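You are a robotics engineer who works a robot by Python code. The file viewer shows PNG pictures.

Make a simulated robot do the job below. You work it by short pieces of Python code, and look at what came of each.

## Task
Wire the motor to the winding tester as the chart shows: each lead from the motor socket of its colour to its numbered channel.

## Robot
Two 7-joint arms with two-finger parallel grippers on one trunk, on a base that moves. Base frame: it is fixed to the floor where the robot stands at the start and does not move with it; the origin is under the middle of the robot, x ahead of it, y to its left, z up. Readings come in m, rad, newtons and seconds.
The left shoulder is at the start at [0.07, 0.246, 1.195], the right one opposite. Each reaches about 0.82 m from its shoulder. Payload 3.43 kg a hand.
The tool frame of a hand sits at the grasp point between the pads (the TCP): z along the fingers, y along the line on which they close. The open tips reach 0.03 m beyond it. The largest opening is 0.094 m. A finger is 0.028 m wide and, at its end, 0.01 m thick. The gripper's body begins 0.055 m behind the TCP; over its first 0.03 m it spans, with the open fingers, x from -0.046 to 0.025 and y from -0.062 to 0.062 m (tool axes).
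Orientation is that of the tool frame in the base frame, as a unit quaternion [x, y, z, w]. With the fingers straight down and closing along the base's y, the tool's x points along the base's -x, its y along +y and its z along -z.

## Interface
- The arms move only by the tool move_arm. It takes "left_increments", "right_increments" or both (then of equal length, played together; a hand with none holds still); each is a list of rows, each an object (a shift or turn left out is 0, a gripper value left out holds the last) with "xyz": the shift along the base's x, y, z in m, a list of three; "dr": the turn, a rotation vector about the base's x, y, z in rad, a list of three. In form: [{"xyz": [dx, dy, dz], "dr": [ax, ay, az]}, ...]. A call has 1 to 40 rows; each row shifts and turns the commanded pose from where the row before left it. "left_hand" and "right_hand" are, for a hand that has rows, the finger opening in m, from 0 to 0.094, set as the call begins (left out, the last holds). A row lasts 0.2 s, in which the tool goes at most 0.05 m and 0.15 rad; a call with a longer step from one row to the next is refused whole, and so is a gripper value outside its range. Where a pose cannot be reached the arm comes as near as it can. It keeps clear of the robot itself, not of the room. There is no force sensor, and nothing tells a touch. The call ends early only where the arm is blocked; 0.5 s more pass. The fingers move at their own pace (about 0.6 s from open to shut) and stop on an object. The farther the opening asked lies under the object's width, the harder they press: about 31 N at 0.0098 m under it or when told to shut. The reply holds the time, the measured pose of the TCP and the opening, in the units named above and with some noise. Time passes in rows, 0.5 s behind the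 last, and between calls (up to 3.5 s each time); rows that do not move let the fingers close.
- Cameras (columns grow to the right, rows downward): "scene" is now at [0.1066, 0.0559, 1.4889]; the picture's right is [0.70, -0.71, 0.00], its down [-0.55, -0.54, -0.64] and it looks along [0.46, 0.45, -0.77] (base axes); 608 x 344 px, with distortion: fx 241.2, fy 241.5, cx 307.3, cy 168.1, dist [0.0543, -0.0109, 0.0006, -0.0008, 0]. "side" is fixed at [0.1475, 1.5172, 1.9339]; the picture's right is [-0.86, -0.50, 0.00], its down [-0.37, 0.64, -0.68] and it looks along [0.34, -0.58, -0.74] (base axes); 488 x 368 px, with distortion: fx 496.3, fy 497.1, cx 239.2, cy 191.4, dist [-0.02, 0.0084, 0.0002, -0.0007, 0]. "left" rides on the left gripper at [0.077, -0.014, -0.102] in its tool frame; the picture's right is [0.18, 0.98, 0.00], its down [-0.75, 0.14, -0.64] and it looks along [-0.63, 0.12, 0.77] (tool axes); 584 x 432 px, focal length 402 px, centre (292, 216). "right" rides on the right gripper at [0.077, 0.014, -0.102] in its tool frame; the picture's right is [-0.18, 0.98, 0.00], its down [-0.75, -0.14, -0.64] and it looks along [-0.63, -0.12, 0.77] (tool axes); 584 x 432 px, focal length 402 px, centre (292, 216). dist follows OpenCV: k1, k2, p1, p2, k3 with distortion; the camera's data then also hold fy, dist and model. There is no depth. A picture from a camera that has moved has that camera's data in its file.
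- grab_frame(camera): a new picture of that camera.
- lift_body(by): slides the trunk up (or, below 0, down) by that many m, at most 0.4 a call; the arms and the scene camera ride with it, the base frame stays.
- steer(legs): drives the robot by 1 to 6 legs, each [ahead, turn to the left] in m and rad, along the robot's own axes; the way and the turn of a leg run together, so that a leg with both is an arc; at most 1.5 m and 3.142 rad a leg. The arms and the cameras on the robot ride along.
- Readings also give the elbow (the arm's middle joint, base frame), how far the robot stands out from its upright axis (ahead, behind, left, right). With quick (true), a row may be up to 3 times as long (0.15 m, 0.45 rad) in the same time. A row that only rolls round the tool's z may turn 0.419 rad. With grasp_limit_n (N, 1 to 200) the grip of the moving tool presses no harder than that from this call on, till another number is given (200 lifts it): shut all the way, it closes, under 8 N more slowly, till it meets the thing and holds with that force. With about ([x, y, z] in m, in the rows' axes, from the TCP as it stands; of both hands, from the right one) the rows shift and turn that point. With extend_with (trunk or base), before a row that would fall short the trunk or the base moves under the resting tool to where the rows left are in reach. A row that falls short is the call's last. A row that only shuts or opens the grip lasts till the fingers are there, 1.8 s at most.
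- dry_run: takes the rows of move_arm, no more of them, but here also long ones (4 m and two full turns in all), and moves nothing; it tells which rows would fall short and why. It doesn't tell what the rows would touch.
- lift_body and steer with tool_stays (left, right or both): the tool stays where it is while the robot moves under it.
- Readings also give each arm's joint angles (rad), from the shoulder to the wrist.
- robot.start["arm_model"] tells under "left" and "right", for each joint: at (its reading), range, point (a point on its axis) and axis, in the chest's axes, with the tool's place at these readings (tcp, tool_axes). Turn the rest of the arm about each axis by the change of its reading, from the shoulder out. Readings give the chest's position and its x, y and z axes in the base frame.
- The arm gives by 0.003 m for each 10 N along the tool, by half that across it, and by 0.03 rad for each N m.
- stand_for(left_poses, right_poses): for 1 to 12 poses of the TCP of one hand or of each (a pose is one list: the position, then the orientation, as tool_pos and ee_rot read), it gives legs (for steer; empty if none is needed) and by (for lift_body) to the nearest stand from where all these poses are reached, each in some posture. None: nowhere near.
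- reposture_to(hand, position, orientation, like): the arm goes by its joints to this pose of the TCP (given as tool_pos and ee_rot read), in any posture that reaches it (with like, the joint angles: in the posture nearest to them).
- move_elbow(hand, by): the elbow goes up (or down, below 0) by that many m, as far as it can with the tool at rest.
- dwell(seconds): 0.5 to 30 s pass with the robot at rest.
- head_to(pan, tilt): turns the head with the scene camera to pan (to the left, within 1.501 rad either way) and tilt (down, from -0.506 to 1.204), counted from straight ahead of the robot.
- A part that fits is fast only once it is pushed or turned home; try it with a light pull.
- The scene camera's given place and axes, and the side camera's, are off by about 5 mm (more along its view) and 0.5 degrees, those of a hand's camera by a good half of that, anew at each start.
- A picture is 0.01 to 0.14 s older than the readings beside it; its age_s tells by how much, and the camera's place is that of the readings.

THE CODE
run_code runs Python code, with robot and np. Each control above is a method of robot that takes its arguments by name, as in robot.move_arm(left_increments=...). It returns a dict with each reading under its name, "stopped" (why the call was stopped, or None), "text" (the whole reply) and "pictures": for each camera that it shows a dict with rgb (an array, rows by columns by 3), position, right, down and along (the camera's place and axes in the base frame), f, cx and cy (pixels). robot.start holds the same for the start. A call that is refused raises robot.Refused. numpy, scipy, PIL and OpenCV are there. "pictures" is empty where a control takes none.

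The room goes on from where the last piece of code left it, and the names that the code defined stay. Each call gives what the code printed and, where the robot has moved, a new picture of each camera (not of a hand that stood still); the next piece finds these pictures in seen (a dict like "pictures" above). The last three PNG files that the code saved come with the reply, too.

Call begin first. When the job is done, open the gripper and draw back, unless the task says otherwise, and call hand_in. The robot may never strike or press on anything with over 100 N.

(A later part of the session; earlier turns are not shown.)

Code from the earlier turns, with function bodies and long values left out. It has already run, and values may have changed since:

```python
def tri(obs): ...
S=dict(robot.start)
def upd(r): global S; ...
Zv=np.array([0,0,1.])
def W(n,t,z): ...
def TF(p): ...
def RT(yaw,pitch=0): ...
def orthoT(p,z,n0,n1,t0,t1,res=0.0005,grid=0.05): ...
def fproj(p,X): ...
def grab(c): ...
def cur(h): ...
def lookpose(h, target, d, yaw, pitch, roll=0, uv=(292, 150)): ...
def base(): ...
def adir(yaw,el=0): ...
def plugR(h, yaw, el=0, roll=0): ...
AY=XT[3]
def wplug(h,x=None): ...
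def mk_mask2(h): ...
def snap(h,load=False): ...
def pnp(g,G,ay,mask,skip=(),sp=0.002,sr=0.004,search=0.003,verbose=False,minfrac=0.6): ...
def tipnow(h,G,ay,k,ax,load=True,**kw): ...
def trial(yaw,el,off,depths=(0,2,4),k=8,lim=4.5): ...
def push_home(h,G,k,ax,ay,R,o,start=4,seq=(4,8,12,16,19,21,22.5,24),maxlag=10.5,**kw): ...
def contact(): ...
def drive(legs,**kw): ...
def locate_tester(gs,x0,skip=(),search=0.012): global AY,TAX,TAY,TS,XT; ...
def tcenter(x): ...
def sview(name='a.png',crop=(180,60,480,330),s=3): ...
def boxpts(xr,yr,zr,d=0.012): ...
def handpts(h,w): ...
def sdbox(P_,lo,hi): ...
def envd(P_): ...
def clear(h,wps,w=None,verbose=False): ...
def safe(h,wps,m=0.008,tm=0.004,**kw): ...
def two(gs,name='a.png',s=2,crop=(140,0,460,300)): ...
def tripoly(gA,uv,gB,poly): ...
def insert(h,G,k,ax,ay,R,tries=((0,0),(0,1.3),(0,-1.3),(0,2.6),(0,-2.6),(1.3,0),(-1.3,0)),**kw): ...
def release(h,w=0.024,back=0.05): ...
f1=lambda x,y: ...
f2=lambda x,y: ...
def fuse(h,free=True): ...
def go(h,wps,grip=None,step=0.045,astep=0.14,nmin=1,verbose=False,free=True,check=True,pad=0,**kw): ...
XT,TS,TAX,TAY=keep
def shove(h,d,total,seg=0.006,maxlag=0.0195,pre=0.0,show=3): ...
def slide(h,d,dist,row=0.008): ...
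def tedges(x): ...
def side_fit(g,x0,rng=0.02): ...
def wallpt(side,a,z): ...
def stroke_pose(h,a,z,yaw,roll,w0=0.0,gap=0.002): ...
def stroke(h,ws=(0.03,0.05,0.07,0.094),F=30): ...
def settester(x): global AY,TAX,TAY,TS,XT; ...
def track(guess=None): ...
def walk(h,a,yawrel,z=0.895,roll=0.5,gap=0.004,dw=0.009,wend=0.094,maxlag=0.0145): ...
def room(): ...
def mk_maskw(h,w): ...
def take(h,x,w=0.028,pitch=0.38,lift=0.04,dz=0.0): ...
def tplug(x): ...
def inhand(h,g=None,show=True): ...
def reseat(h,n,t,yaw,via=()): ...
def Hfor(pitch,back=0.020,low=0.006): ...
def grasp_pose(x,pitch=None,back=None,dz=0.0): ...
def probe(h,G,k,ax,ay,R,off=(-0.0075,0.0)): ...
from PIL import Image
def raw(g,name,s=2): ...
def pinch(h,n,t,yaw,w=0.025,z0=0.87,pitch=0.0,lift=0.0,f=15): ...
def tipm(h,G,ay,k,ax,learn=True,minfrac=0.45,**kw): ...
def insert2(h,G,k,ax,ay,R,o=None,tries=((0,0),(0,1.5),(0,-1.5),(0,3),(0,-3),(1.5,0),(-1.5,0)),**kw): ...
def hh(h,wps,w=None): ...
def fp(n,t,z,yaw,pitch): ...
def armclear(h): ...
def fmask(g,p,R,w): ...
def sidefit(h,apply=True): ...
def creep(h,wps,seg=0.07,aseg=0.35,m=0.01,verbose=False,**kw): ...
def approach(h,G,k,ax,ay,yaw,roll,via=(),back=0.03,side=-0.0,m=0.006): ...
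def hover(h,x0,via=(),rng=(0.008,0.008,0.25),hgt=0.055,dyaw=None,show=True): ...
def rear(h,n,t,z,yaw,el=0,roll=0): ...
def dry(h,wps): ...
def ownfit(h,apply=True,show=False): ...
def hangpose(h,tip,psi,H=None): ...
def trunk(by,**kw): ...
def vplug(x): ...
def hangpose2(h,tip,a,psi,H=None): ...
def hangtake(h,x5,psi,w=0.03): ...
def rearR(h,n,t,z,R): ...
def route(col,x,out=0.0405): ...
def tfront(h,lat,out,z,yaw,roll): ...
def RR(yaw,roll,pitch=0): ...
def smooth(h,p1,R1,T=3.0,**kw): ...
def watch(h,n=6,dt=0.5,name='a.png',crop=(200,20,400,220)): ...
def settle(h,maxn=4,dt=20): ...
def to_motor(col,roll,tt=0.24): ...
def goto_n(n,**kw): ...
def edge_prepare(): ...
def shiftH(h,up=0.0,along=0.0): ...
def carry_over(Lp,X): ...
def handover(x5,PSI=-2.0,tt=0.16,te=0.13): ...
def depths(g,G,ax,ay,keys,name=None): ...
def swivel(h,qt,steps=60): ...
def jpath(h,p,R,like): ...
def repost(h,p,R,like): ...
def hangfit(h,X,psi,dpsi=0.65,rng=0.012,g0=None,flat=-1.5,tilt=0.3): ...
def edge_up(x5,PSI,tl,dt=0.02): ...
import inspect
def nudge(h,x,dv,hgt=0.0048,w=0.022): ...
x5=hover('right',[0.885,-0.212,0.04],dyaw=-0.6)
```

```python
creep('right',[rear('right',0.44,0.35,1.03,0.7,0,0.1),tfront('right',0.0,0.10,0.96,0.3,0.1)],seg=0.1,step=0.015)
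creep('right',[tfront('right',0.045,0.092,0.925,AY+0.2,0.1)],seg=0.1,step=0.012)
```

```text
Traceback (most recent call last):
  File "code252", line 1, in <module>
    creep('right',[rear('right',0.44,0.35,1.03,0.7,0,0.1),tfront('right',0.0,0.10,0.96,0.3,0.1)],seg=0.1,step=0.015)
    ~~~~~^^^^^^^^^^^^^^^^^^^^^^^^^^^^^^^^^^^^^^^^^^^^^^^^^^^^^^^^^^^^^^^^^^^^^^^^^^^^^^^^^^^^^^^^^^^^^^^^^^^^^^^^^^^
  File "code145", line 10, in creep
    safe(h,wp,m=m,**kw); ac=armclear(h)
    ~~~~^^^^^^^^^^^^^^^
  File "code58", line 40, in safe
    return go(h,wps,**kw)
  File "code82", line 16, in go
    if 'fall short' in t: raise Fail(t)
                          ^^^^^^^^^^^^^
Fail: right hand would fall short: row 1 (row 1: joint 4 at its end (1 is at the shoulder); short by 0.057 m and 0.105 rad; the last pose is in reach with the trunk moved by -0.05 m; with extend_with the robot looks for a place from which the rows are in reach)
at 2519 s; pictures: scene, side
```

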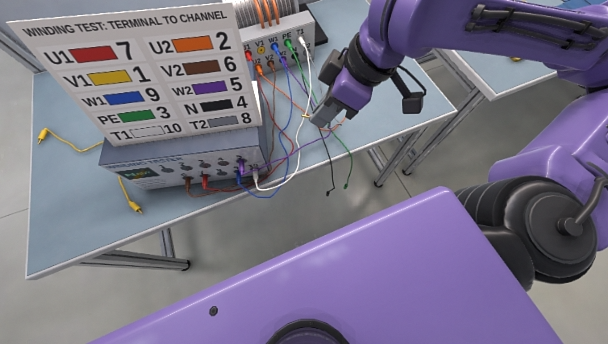

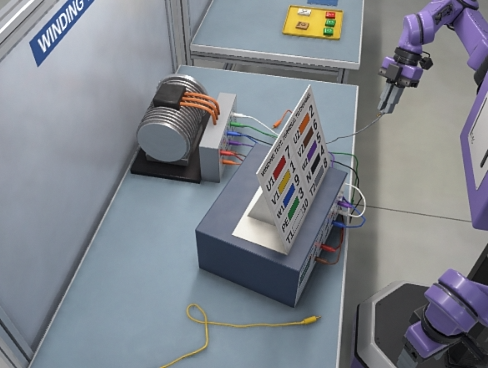

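```python
wp=[rear('right',0.465,0.28,1.08,0.9,0,0.15),rear('right',0.46,0.34,1.02,0.7,0,0.15),rear('right',0.45,0.41,0.975,0.3,0,0.15),tfront('right',0.045,0.092,0.925,AY+0.2,0.1)]
print(dry('right',wp))
creep('right',wp,seg=0.1,step=0.013)
```

```text
ok
at 2528 s; pictures: scene, right, side
```

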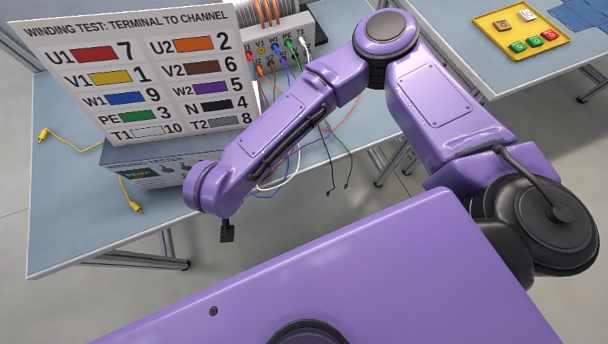

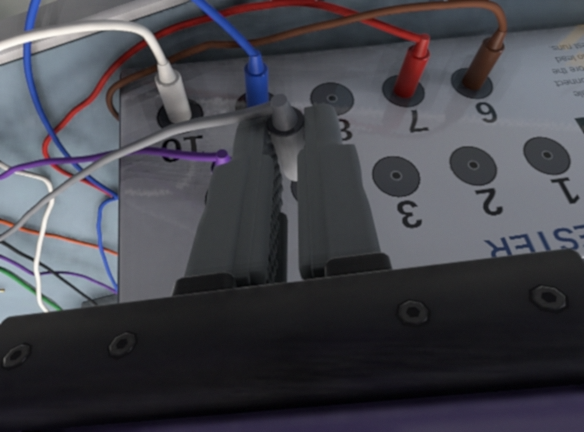

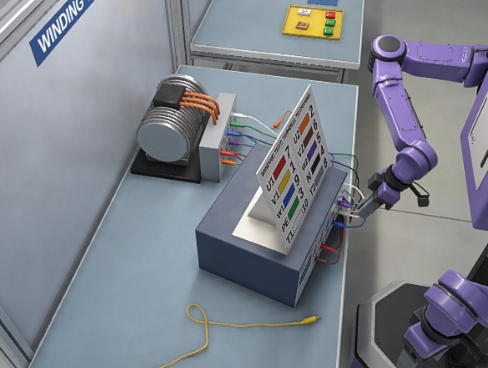

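```python
creep('right',[tfront('right',0.060,0.088,0.878,AY+0.15,0.1)],step=0.008)
Image.fromarray(grab('right')['rgb']).save('b.png')
creep('right',[tfront('right',0.082,0.078,0.866,AY+0.05,0.1)],step=0.006,m=0.006)
```

```text
at 2532 s; pictures: scene, right, side, b.png
```

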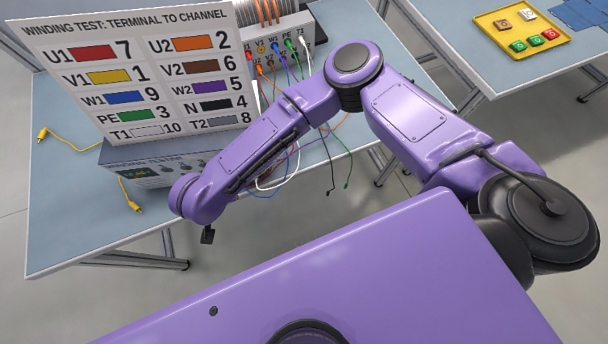

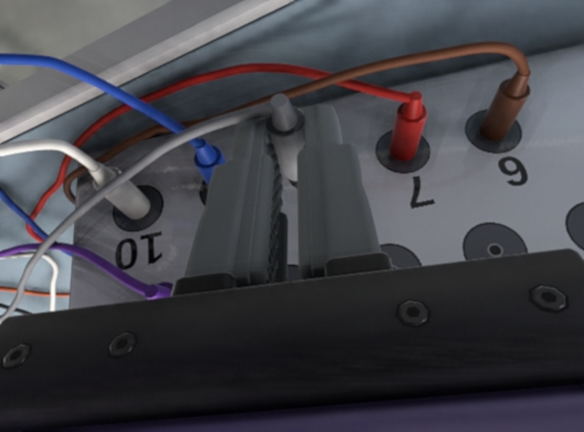

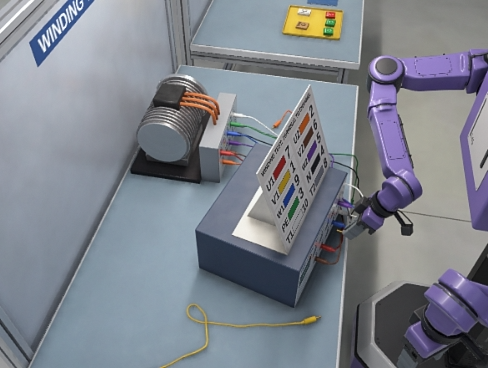

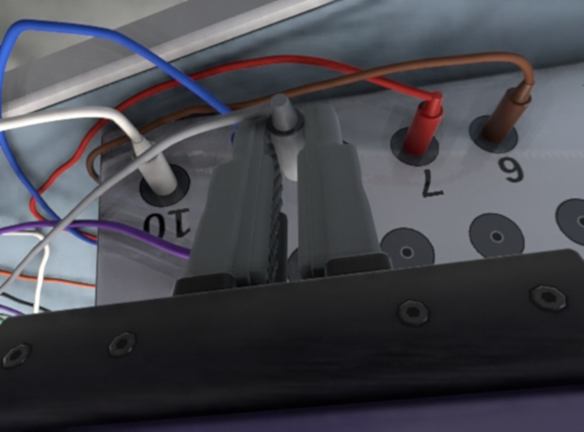

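```python
R,o=approach('right',TS,8,TAX,TAY,AY,0.1,back=0.016,m=0.003)
print(o)
```

```text
clear {'tester': 0.004, 'table': 0.038}
pnp [10, 7, 6] [ 0.5   0.26 -0.44] [ 0.0006 -0.0001  0.005 ] rms 0.05
approach [-16.52  -0.36   1.  ] 3
[ 0.0005  0.0004 -0.001 ]
at 2533 s; pictures: scene, right, side
```

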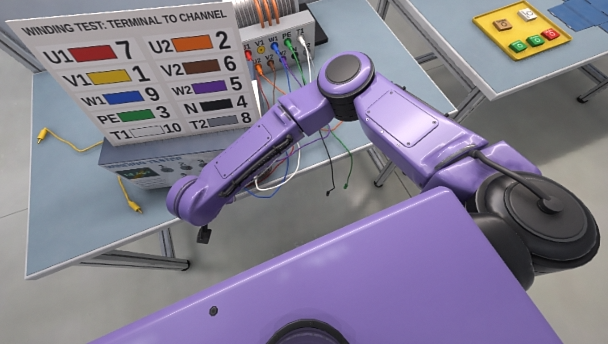

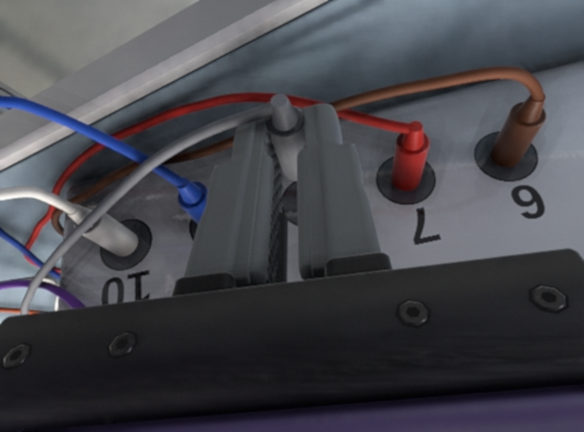

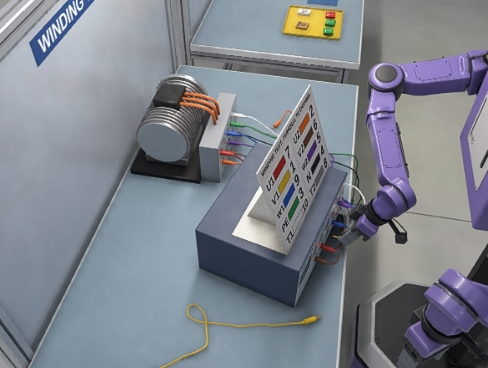

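```python
r=insert2('right',TS,8,TAX,TAY,R,o=o*0.5); print(r)
```

```text
aligned? [-4.34  0.63  0.49] 3
 try 0 0 [ 3.83 -0.17 -0.2 ] 3
  cmd 9 real [ 5.72 -0.19 -0.24] 3 rot [-0.004  0.006 -0.   ] 0.0111
  cmd 13 real [10.3  -0.2  -0.26] 4 rot [-0.004  0.007 -0.   ] 0.0111
  cmd 17 real [11.31 -0.1  -0.31] 4 rot [-0.004  0.009 -0.   ] 0.0111
  cmd 20 real [12.54 -0.14 -0.28] 4 rot [-0.004  0.014  0.002] 0.0111
  cmd 22.5 real [16.58 -0.12 -0.28] 4 rot [-0.004  0.012  0.001] 0.0111
  cmd 24.5 real [16.57 -0.14 -0.3 ] 4 rot [-0.002  0.014  0.002] 0.0111
 relaxed 16.59, light pull: depth [16.63 -0.13 -0.2 ]
 seated 8 16.57
True
at 2540 s; pictures: scene, right, side
```

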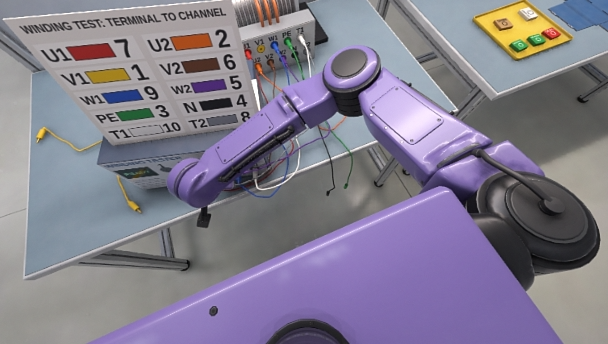

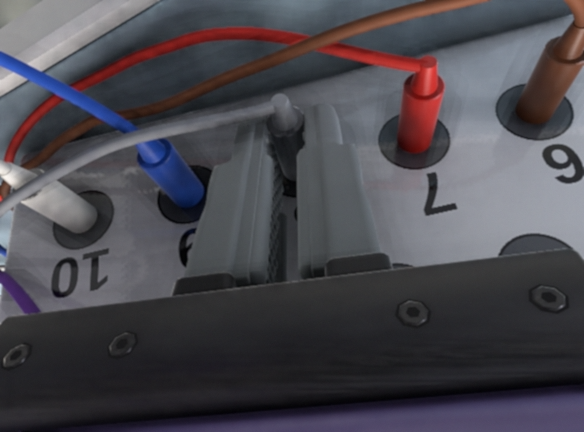

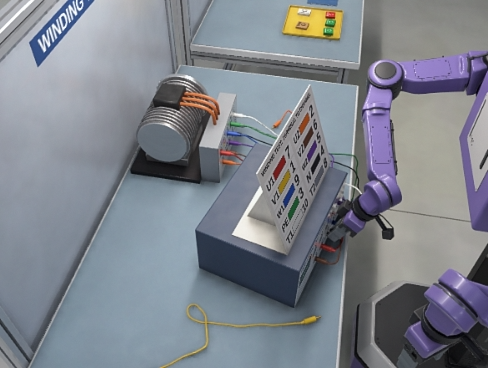

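```python
release('right',back=0.06)
Image.fromarray(grab('right')['rgb']).save('b.png')
creep('right',[(W(0.45,0.48,0.97),RT(AY,0.4)),(W(0.44,0.36,1.02),RT(0.0,0.3)),(W(0.48,0.18,1.04),RT(0.1,0.1))],seg=0.12)
p,R=lookpose('right',W(0.60,0.22,0.80),0.36,0.2,-0.1,uv=(292,90)); print(TF(p),dry('right',[(p,R)]))
creep('right',[(p,R)],seg=0.12,grip=0.094)
g=snap('right')
Image.fromarray(orthoT(g,0.806,0.45,0.95,-0.1,0.5,res=0.0007)).save('a.png')
```

```text
[0.5633 0.2249 1.0352] ok
at 2549 s; pictures: scene, right, side, b.png, a.png
```

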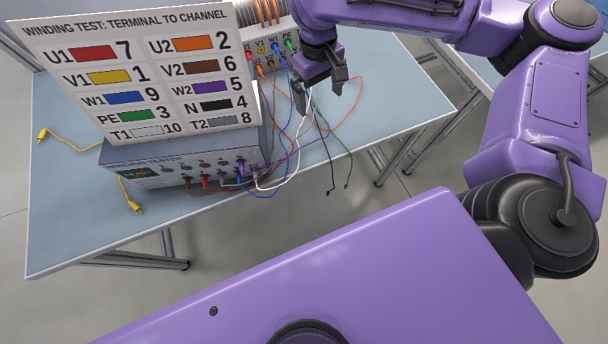

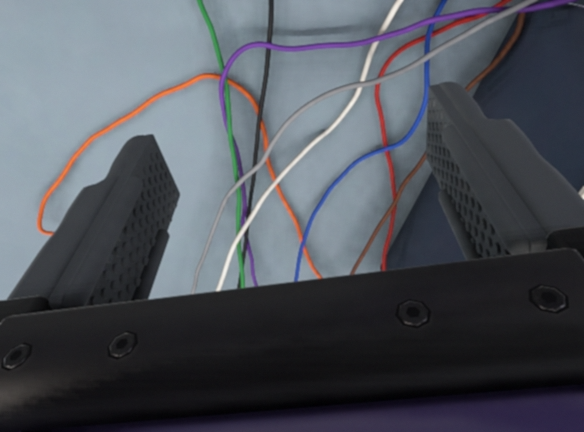

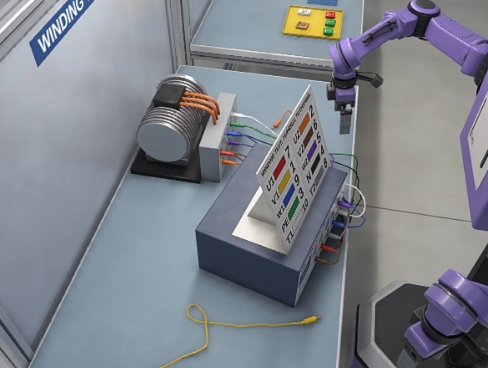

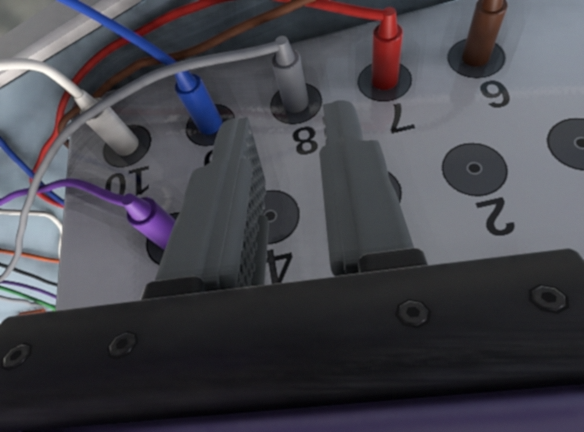

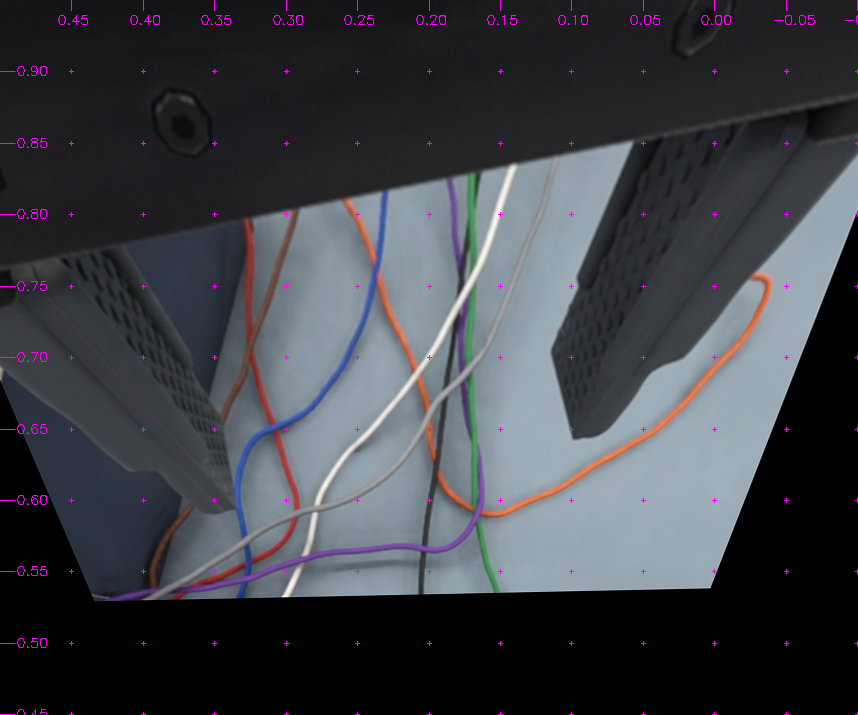

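```python
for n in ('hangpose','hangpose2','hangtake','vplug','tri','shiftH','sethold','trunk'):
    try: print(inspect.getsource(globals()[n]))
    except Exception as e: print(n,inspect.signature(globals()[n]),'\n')
creep('right',[(W(0.48,0.10,1.0),RT(0.4,0.0))],seg=0.15,grip=0.06)
edge_prepare()
print(np.round(S['right_joint angles'],2))
```

```text
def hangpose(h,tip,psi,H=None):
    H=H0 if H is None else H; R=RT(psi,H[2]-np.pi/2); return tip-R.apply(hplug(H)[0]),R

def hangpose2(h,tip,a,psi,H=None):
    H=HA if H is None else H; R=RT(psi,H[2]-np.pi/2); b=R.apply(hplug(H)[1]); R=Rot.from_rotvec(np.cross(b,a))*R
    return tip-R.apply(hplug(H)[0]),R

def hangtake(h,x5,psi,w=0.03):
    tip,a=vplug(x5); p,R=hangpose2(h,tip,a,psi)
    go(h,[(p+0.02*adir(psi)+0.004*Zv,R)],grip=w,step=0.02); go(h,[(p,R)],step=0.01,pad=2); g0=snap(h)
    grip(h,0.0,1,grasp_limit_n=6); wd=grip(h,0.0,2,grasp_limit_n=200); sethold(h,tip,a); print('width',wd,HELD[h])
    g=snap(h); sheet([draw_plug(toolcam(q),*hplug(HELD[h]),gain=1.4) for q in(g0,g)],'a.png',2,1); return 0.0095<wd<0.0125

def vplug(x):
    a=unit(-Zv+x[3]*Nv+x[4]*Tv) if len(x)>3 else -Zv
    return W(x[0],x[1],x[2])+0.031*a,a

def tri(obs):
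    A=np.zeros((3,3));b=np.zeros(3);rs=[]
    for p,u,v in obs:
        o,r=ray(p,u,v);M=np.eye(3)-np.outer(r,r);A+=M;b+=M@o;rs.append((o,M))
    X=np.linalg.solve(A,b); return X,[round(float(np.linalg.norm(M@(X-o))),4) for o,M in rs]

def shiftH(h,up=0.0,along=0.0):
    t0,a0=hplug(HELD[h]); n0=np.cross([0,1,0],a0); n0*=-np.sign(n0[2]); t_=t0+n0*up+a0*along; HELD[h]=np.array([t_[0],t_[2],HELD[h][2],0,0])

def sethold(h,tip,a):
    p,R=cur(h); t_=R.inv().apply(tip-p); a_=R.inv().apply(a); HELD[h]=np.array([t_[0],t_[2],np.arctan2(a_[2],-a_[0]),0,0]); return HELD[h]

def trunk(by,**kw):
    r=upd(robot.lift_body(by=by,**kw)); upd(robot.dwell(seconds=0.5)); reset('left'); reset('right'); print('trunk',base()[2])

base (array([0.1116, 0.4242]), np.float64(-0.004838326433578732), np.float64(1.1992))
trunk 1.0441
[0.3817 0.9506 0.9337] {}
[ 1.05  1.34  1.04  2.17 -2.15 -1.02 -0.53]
at 2561 s; pictures: scene, right, left, side
```

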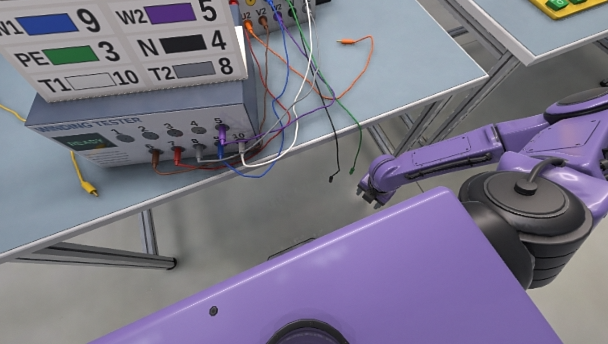

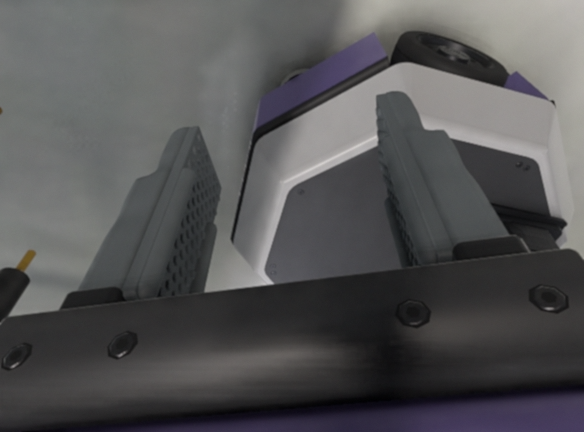

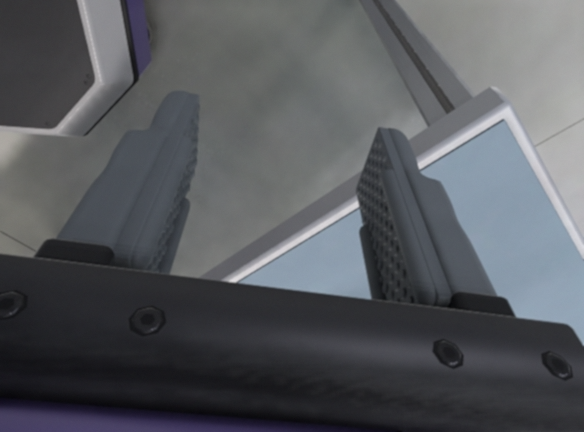

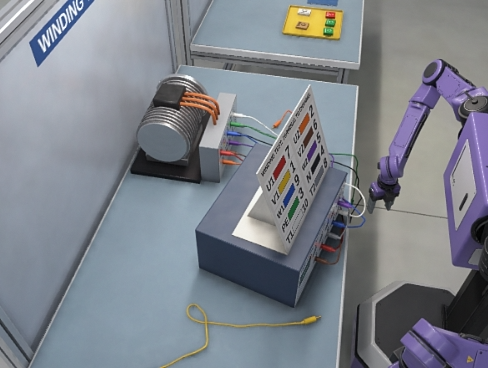

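```python
wp=[(W(.35,.13,.58),RT(np.pi-.3,-.4)),hangpose('right',W(.39,.20,.555),np.pi-.3)]
print(dry('right',wp),clear('right',wp))
safe('right',wp,pad=2); print(np.round(S['right_joint angles'],2))
g0=settle('right')
```

```text
ok {}
[ 0.81  0.68  0.74  2.07 -2.63 -2.58  0.34]
 motion 0.092
 motion 0.091
 motion 0.104
 motion 0.085
at 2651 s; pictures: scene, right, side
```

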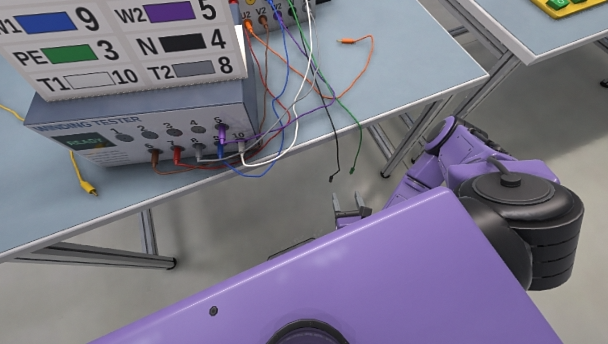

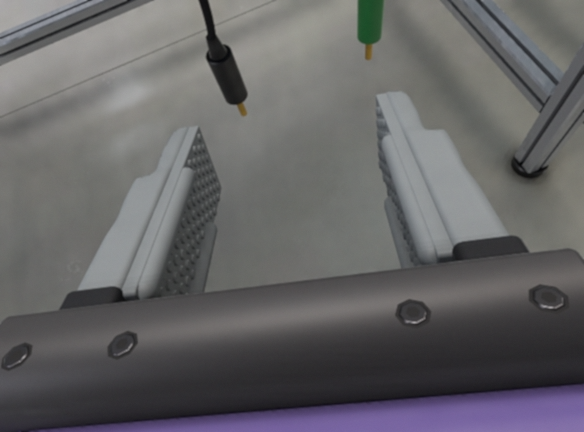

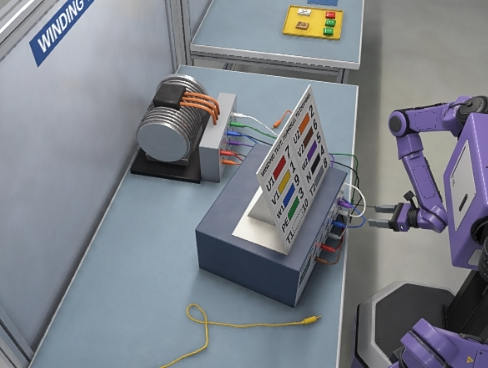

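```python
X,e=tri([(seen['scene'],330,182),(g0,244,115)]); print(TF(X),e)
Xg,e=tri([(seen['scene'],350,175),(g0,368,59)]); print(TF(Xg),e)
PSI=np.pi-.3
x5=hangfit('right',X,PSI,dpsi=.6,rng=.014,g0=g0,flat=-1.35)
```

```text
[0.4612 0.2101 0.5314] [0.0007, 0.0007]
[0.4552 0.1365 0.5396] [0.0003, 0.0003]
-1.35 [0.4637 0.2104 0.5597 0.0156 0.0052] 9.69 [0.4637 0.2104 0.5597 0.0167 0.0042] 9.40
at 2654 s; pictures: scene, right, side, b.png
```

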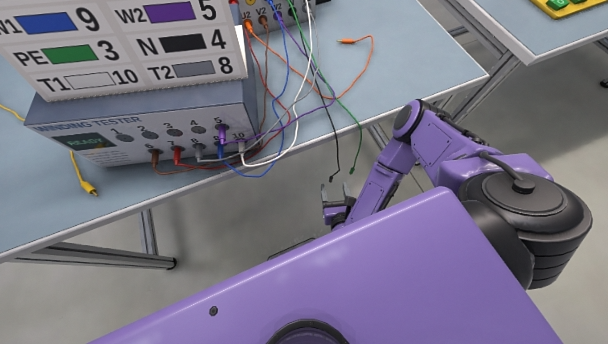

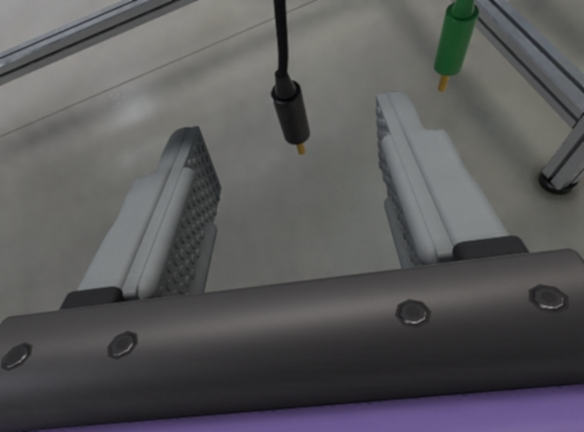

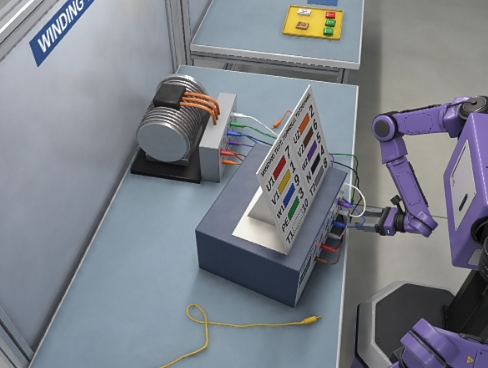

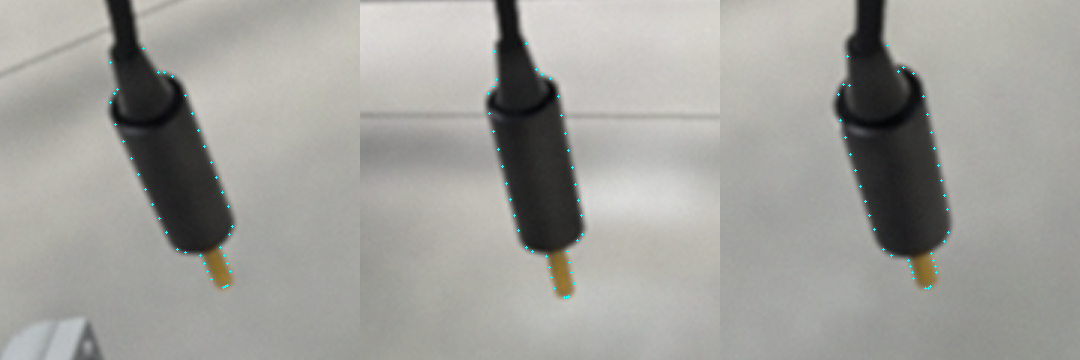

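```python
def edge_up2(x5,PSI,tl,dt=0.02):
    n,t,z=TF(vplug(x5)[0]-0.056*vplug(x5)[1]); R0=cur('right')[1]
    wp=[rearR('right',n-0.012,t+dt,z+0.025,R0),rearR('right',0.435,0.5*(t+tl)+0.02,max(0.66,z+0.06),RT(2.3,-0.6)),rearR('right',0.42,tl,max(0.71,z+0.09),RT(1.7,0.0))]
    creep('right',wp,seg=0.1,aseg=0.5,step=0.02); trunk(1.194-base()[2],tool_stays='right')
    creep('right',[rearR('right',0.41,tl-0.02,0.79,RT(1.4,0.44)),rearR('right',0.435,tl-0.01,0.88,plugR('right',1.1,0,0.1))],seg=0.1,aseg=0.5,step=0.02)
ok=hangtake('right',x5,PSI,w=0.024); print(ok)
if ok: edge_up2(x5,PSI,0.25)
```

```text
width 0.0113 [-0.0305  0.0408  0.4404  0.      0.    ]
True
trunk 1.1967
at 2671 s; pictures: scene, right, left, side, a.png
```

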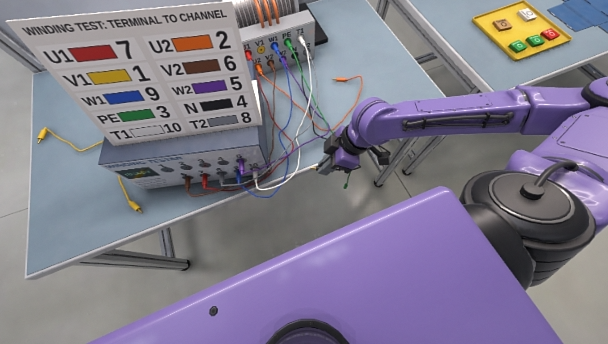

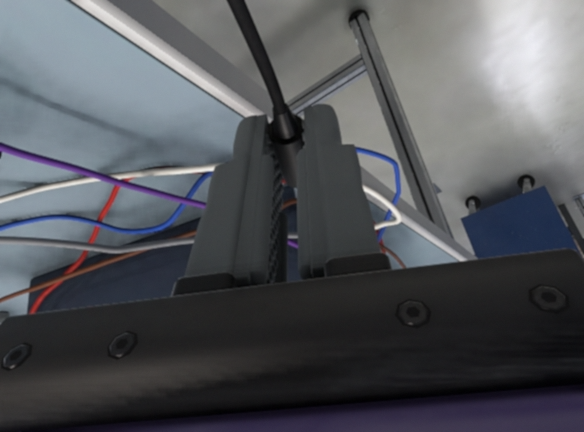

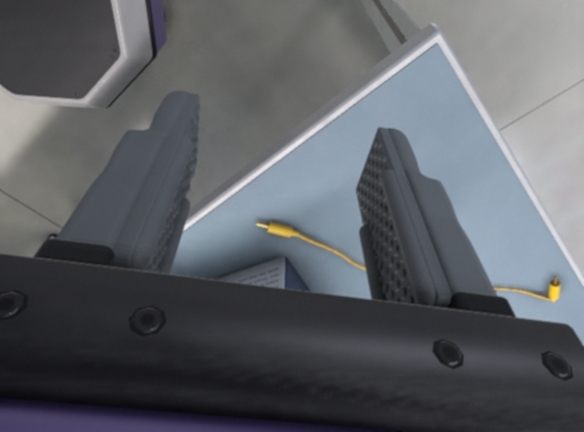

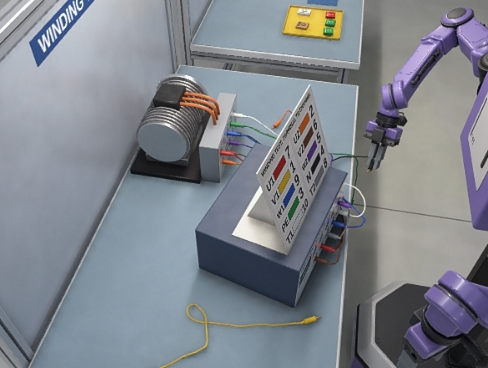

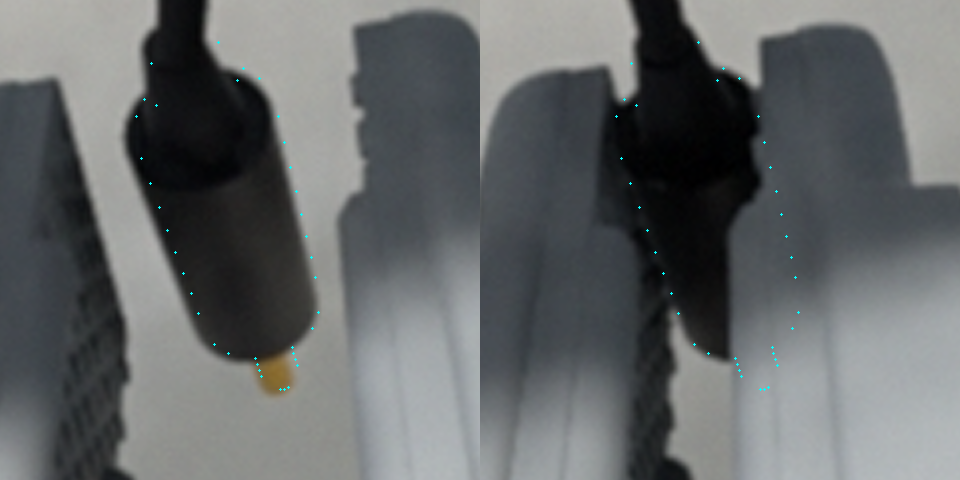

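```python
shiftH('right',0.0004)
wp=[rear('right',0.45,0.26,0.94,1.0,0,0.15),rear('right',0.455,0.34,0.965,0.7,0,0.15),rear('right',0.45,0.42,0.96,0.25,0,0.15),tfront('right',0.066,0.088,0.935,AY+0.05,0.1)]
print(dry('right',wp))
creep('right',wp,seg=0.1,step=0.013)
Image.fromarray(grab('right')['rgb']).save('b.png')
R,o=approach('right',TS,4,TAX,TAY,AY,0.1,back=0.018,m=0.003)
print(o)
```

```text
ok
clear {'tester': 0.004}
pnp [10, 9, 8, 3, 7, 2, 6] [ 0.58  0.15 -0.42] [ 0.0004 -0.001   0.0033] rms 0.06
approach [-17.05   1.01   0.42] 7
[-0.0009 -0.0011 -0.0004]
at 2681 s; pictures: scene, right, side, b.png
```

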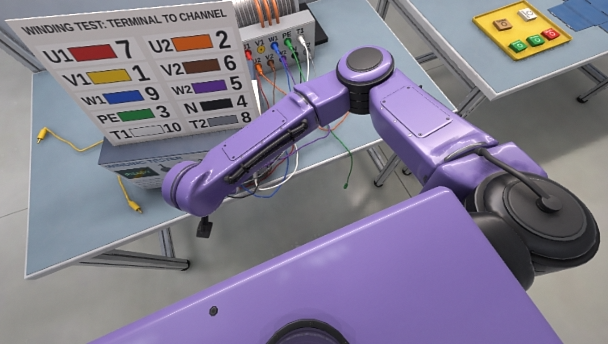

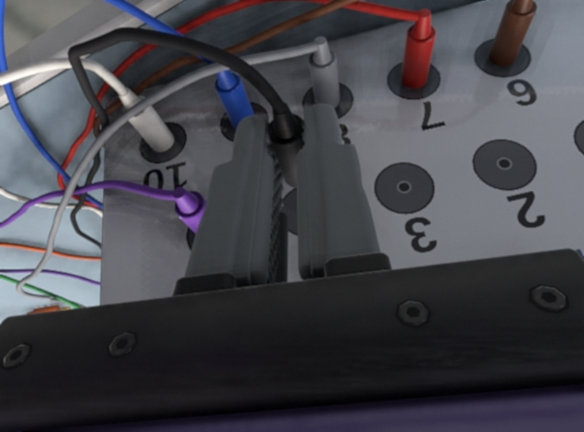

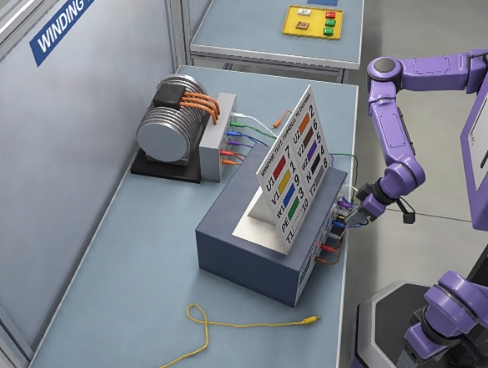

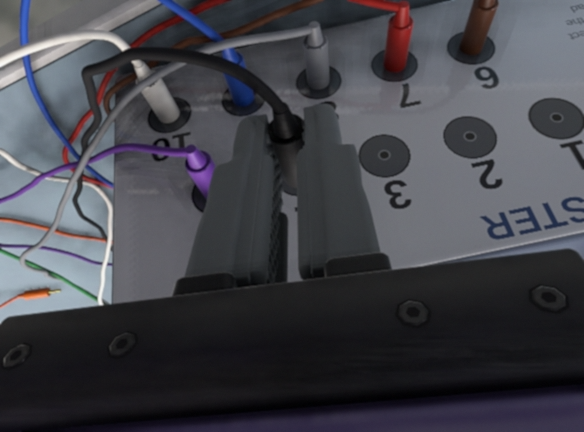

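```python
r=insert2('right',TS,4,TAX,TAY,R,o=o*0.5); print(r)
```

```text
aligned? [-4.81 -0.02 -0.18] 6
 try 0 0 [ 4.   -0.01  0.32] 6
  cmd 9 real [5.33 0.01 0.36] 6 rot [ 0.    -0.004  0.007] 0.0113
  cmd 13 real [9.26 0.06 0.33] 7 rot [ 0.    -0.004  0.007] 0.0113
  cmd 17 real [10.73 -0.04  0.51] 7 rot [0.002 0.    0.009] 0.0113
  cmd 20 real [11.82  0.04  0.39] 7 rot [0.003 0.005 0.01 ] 0.0113
  cmd 22.5 real [15.76  0.06  0.44] 8 rot [0.002 0.004 0.009] 0.0113
  cmd 24.5 real [15.76  0.06  0.43] 8 rot [0.004 0.007 0.01 ] 0.0113
 relaxed 15.76, light pull: depth [15.67 -0.    0.54]
 seated 4 15.76
True
at 2689 s; pictures: scene, right, side
```

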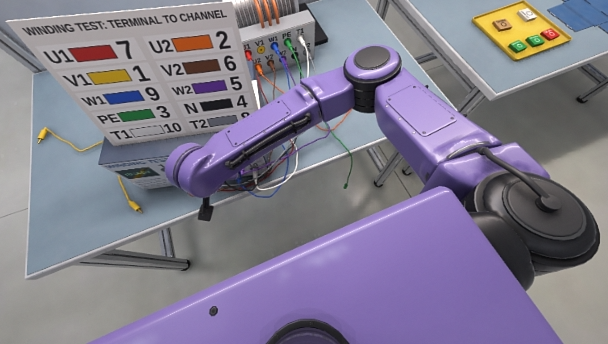

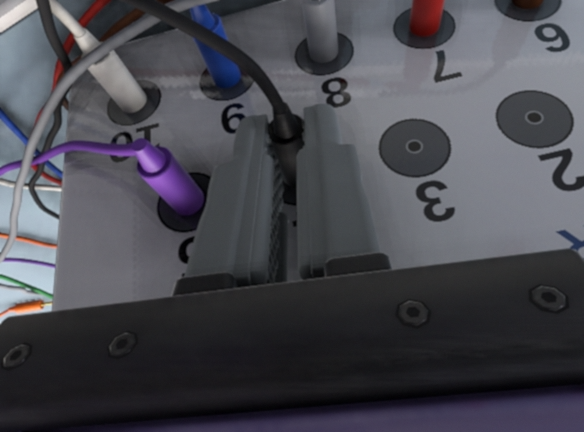

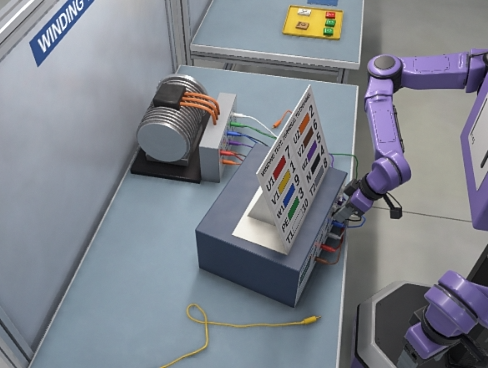

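```python
release('right',back=0.06)
Image.fromarray(grab('right')['rgb']).save('a.png')
creep('right',[(W(0.45,0.45,1.0),RT(AY,0.35)),(W(0.45,0.34,1.02),RT(0.0,0.2)),(W(0.48,0.18,1.03),RT(0.2,0.1))],seg=0.12)
Image.fromarray(grab('scene')['rgb']).resize((1216,688),Image.BICUBIC).save('b.png')
creep('right',[(W(0.47,0.06,1.0),RT(0.4,0.0))],seg=0.15,grip=0.06)
goto_n(0.112)
creep('right',[(W(0.44,0.02,0.90),RT(0.6,0.0)),(W(0.38,0.04,0.80),RT(1.0,0.0)),(W(0.35,0.07,0.72),RT(2.0,0.0))],seg=0.15,aseg=0.6,grip=0.06)
trunk(1.045-base()[2]); print(np.round(S['right_joint angles'],2))
wp=[(W(.34,.08,.58),RT(np.pi-.3,-.4)),hangpose('right',W(.385,.14,.555),np.pi-.3)]
print(dry('right',wp),clear('right',wp))
```

```text
base (array([0.1125, 0.4236]), np.float64(-0.004838326433578732), np.float64(1.1954))
trunk 1.0464
[ 1.    1.5   1.09  2.16 -2.13 -0.93 -0.74]
right hand would fall short: row 1, 2 (row 1: joint 5 at its end (1 is at the shoulder); short by 0.002 m and 0.122 rad; another posture of the arm reaches the last pose; {}
at 2707 s; pictures: scene, right, left, side, a.png, b.png
```

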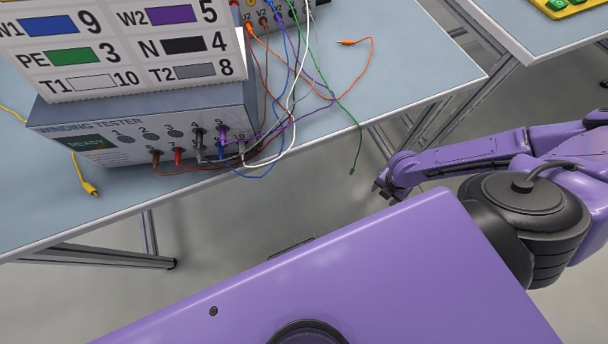

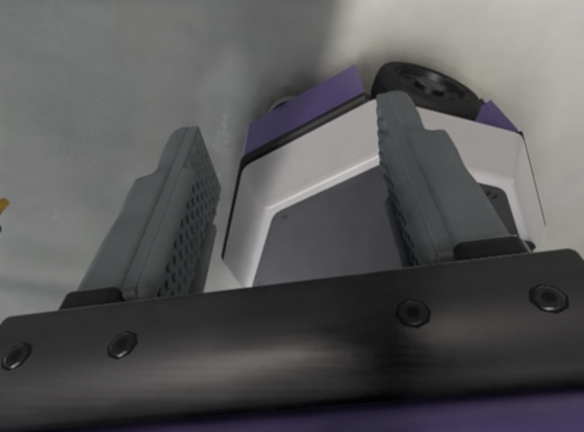

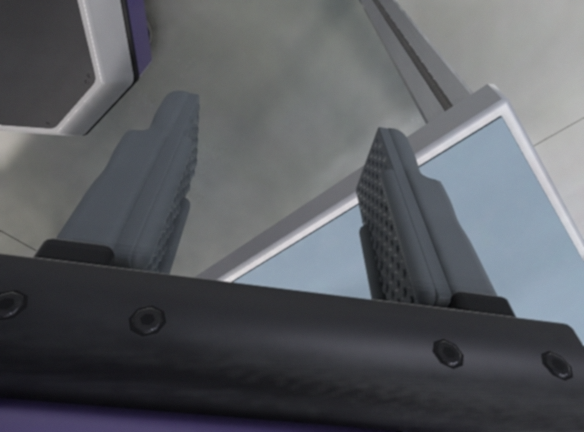

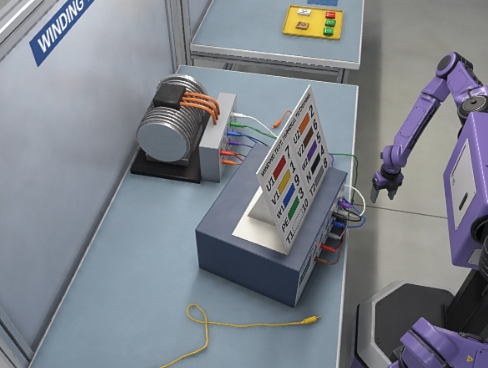

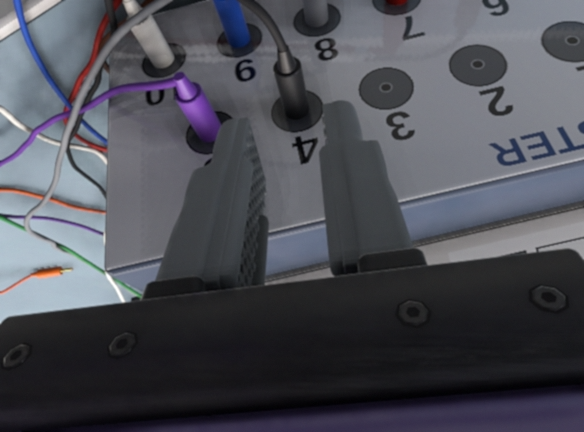

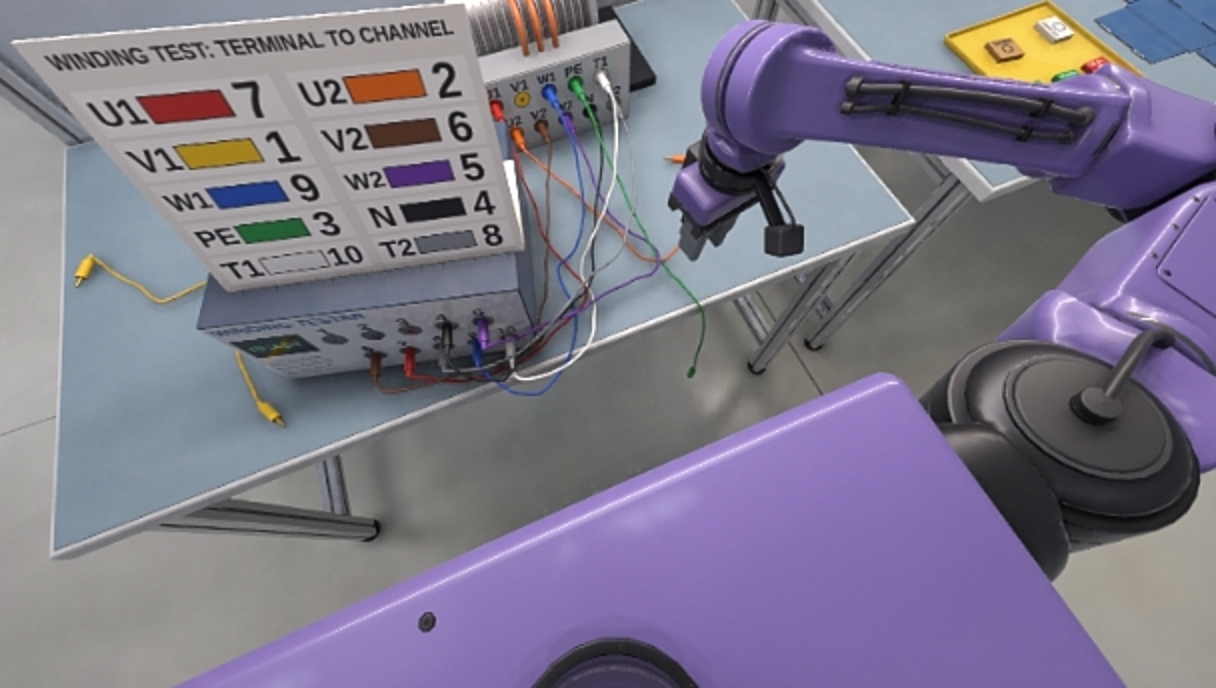

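```python
Xg=W(0.4575,0.1365,0.538)
for psi in (np.pi-.3,np.pi-.5,np.pi-.7):
  for via in ([(W(.35,.13,.58),RT(psi,-.4))],[(W(.35,.10,.60),RT(2.2,-.6))],[(W(.35,.12,.56),RT(2.0,0)),(W(.35,.13,.56),RT(psi,-.5))]):
    wp=via+[hangpose('right',Xg+0.075*adir(psi)+0.02*Zv,psi),hangpose('right',Xg,psi)]
    print(round(psi,2),len(via),dry('right',wp)[:90])
```

```text
2.84 1 ok
2.84 1 ok
2.84 2 ok
2.64 1 ok
2.64 1 ok
2.64 2 ok
2.44 1 ok
2.44 1 ok
2.44 2 ok
at 2707 s; pictures: scene, side
```

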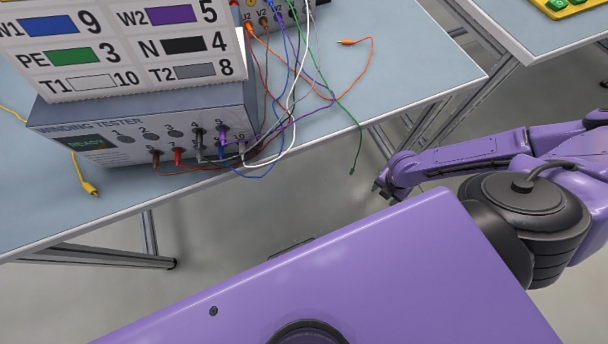

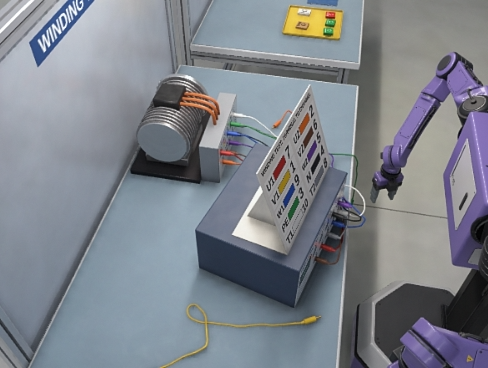

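```python
PSI=np.pi-.4
safe('right',[(W(.34,.13,.58),RT(PSI,-.5)),hangpose('right',Xg+0.075*adir(PSI)+0.02*Zv,PSI)],pad=2); print(np.round(S['right_joint angles'],2))
g0=settle('right',maxn=1,dt=1)
print(fproj(g0,Xg))
```

```text
[ 0.74  0.78  0.82  2.07 -2.68 -2.54  0.33]
 motion 0.212
[[295.2875  87.5101]]
at 2713 s; pictures: scene, right, side
```

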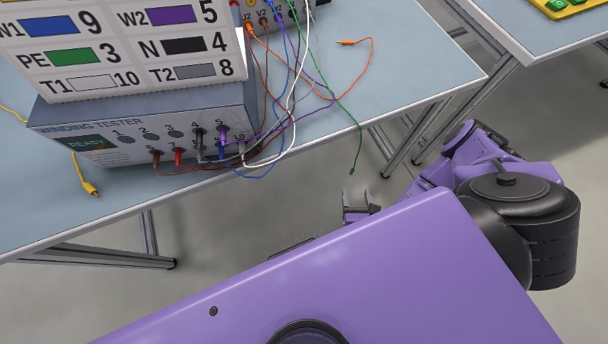

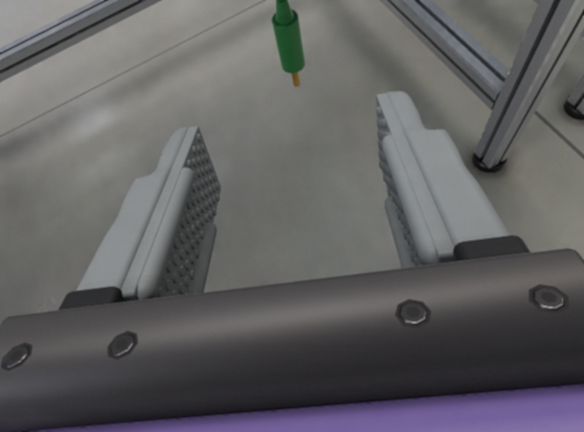

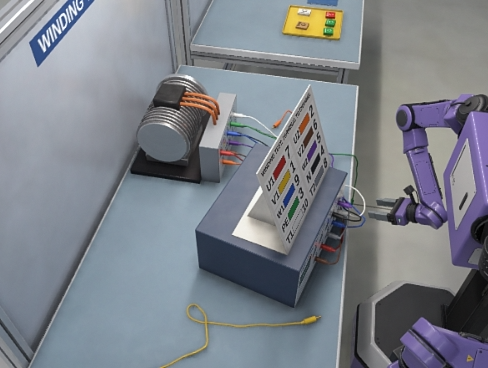

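```python
upd(robot.dwell(seconds=20)); g0=settle('right',maxn=1,dt=1)
x5=hangfit('right',Xg,PSI,dpsi=.6,rng=.012,g0=g0,flat=-1.35)
```

```text
motion 0.017
-1.35 [0.4642 0.1322 0.5622 0.0179 0.0258] 8.79 [0.4637 0.1321 0.5625 0.0164 0.028 ] 8.29
at 2738 s; pictures: scene, right, side, b.png
```

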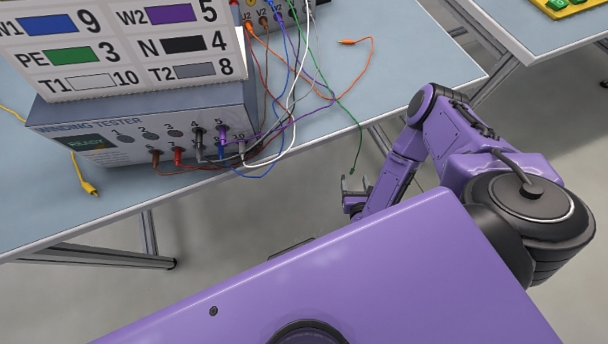

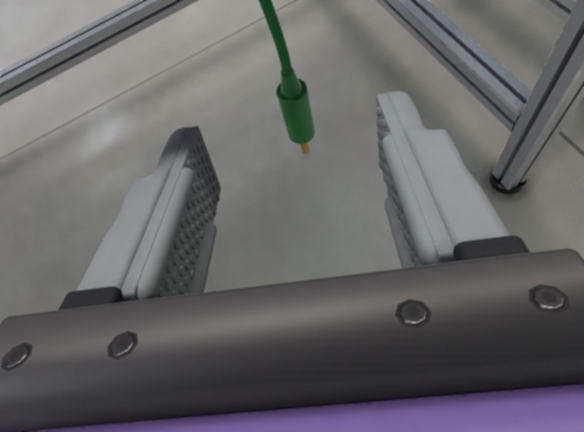

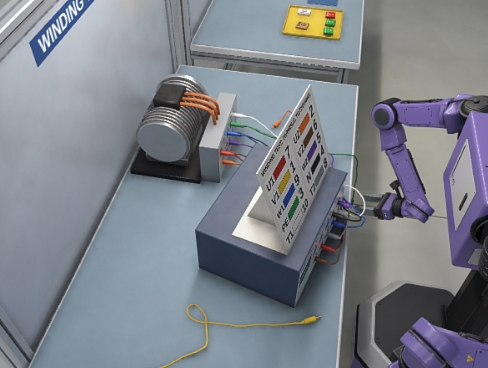

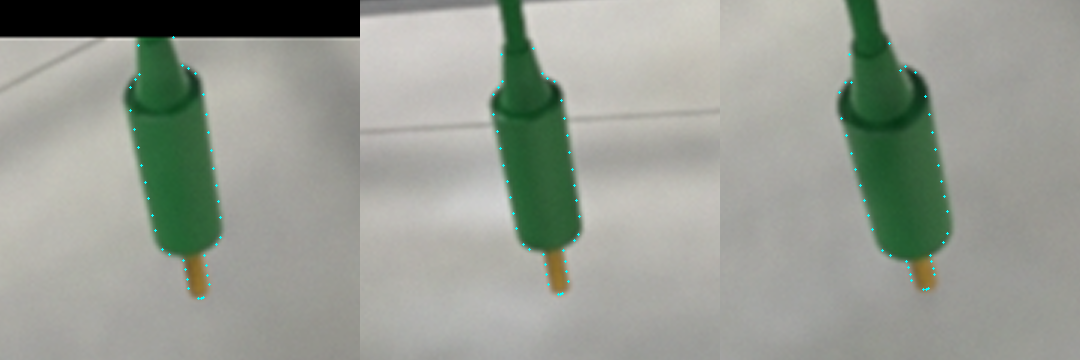

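```python
ok=hangtake('right',x5,PSI,w=0.024); print(ok)
if ok: edge_up2(x5,PSI,0.20)
```

```text
width 0.0114 [-0.0305  0.0405  0.4399  0.      0.    ]
True
trunk 1.191
at 2755 s; pictures: scene, right, left, side, a.png
```

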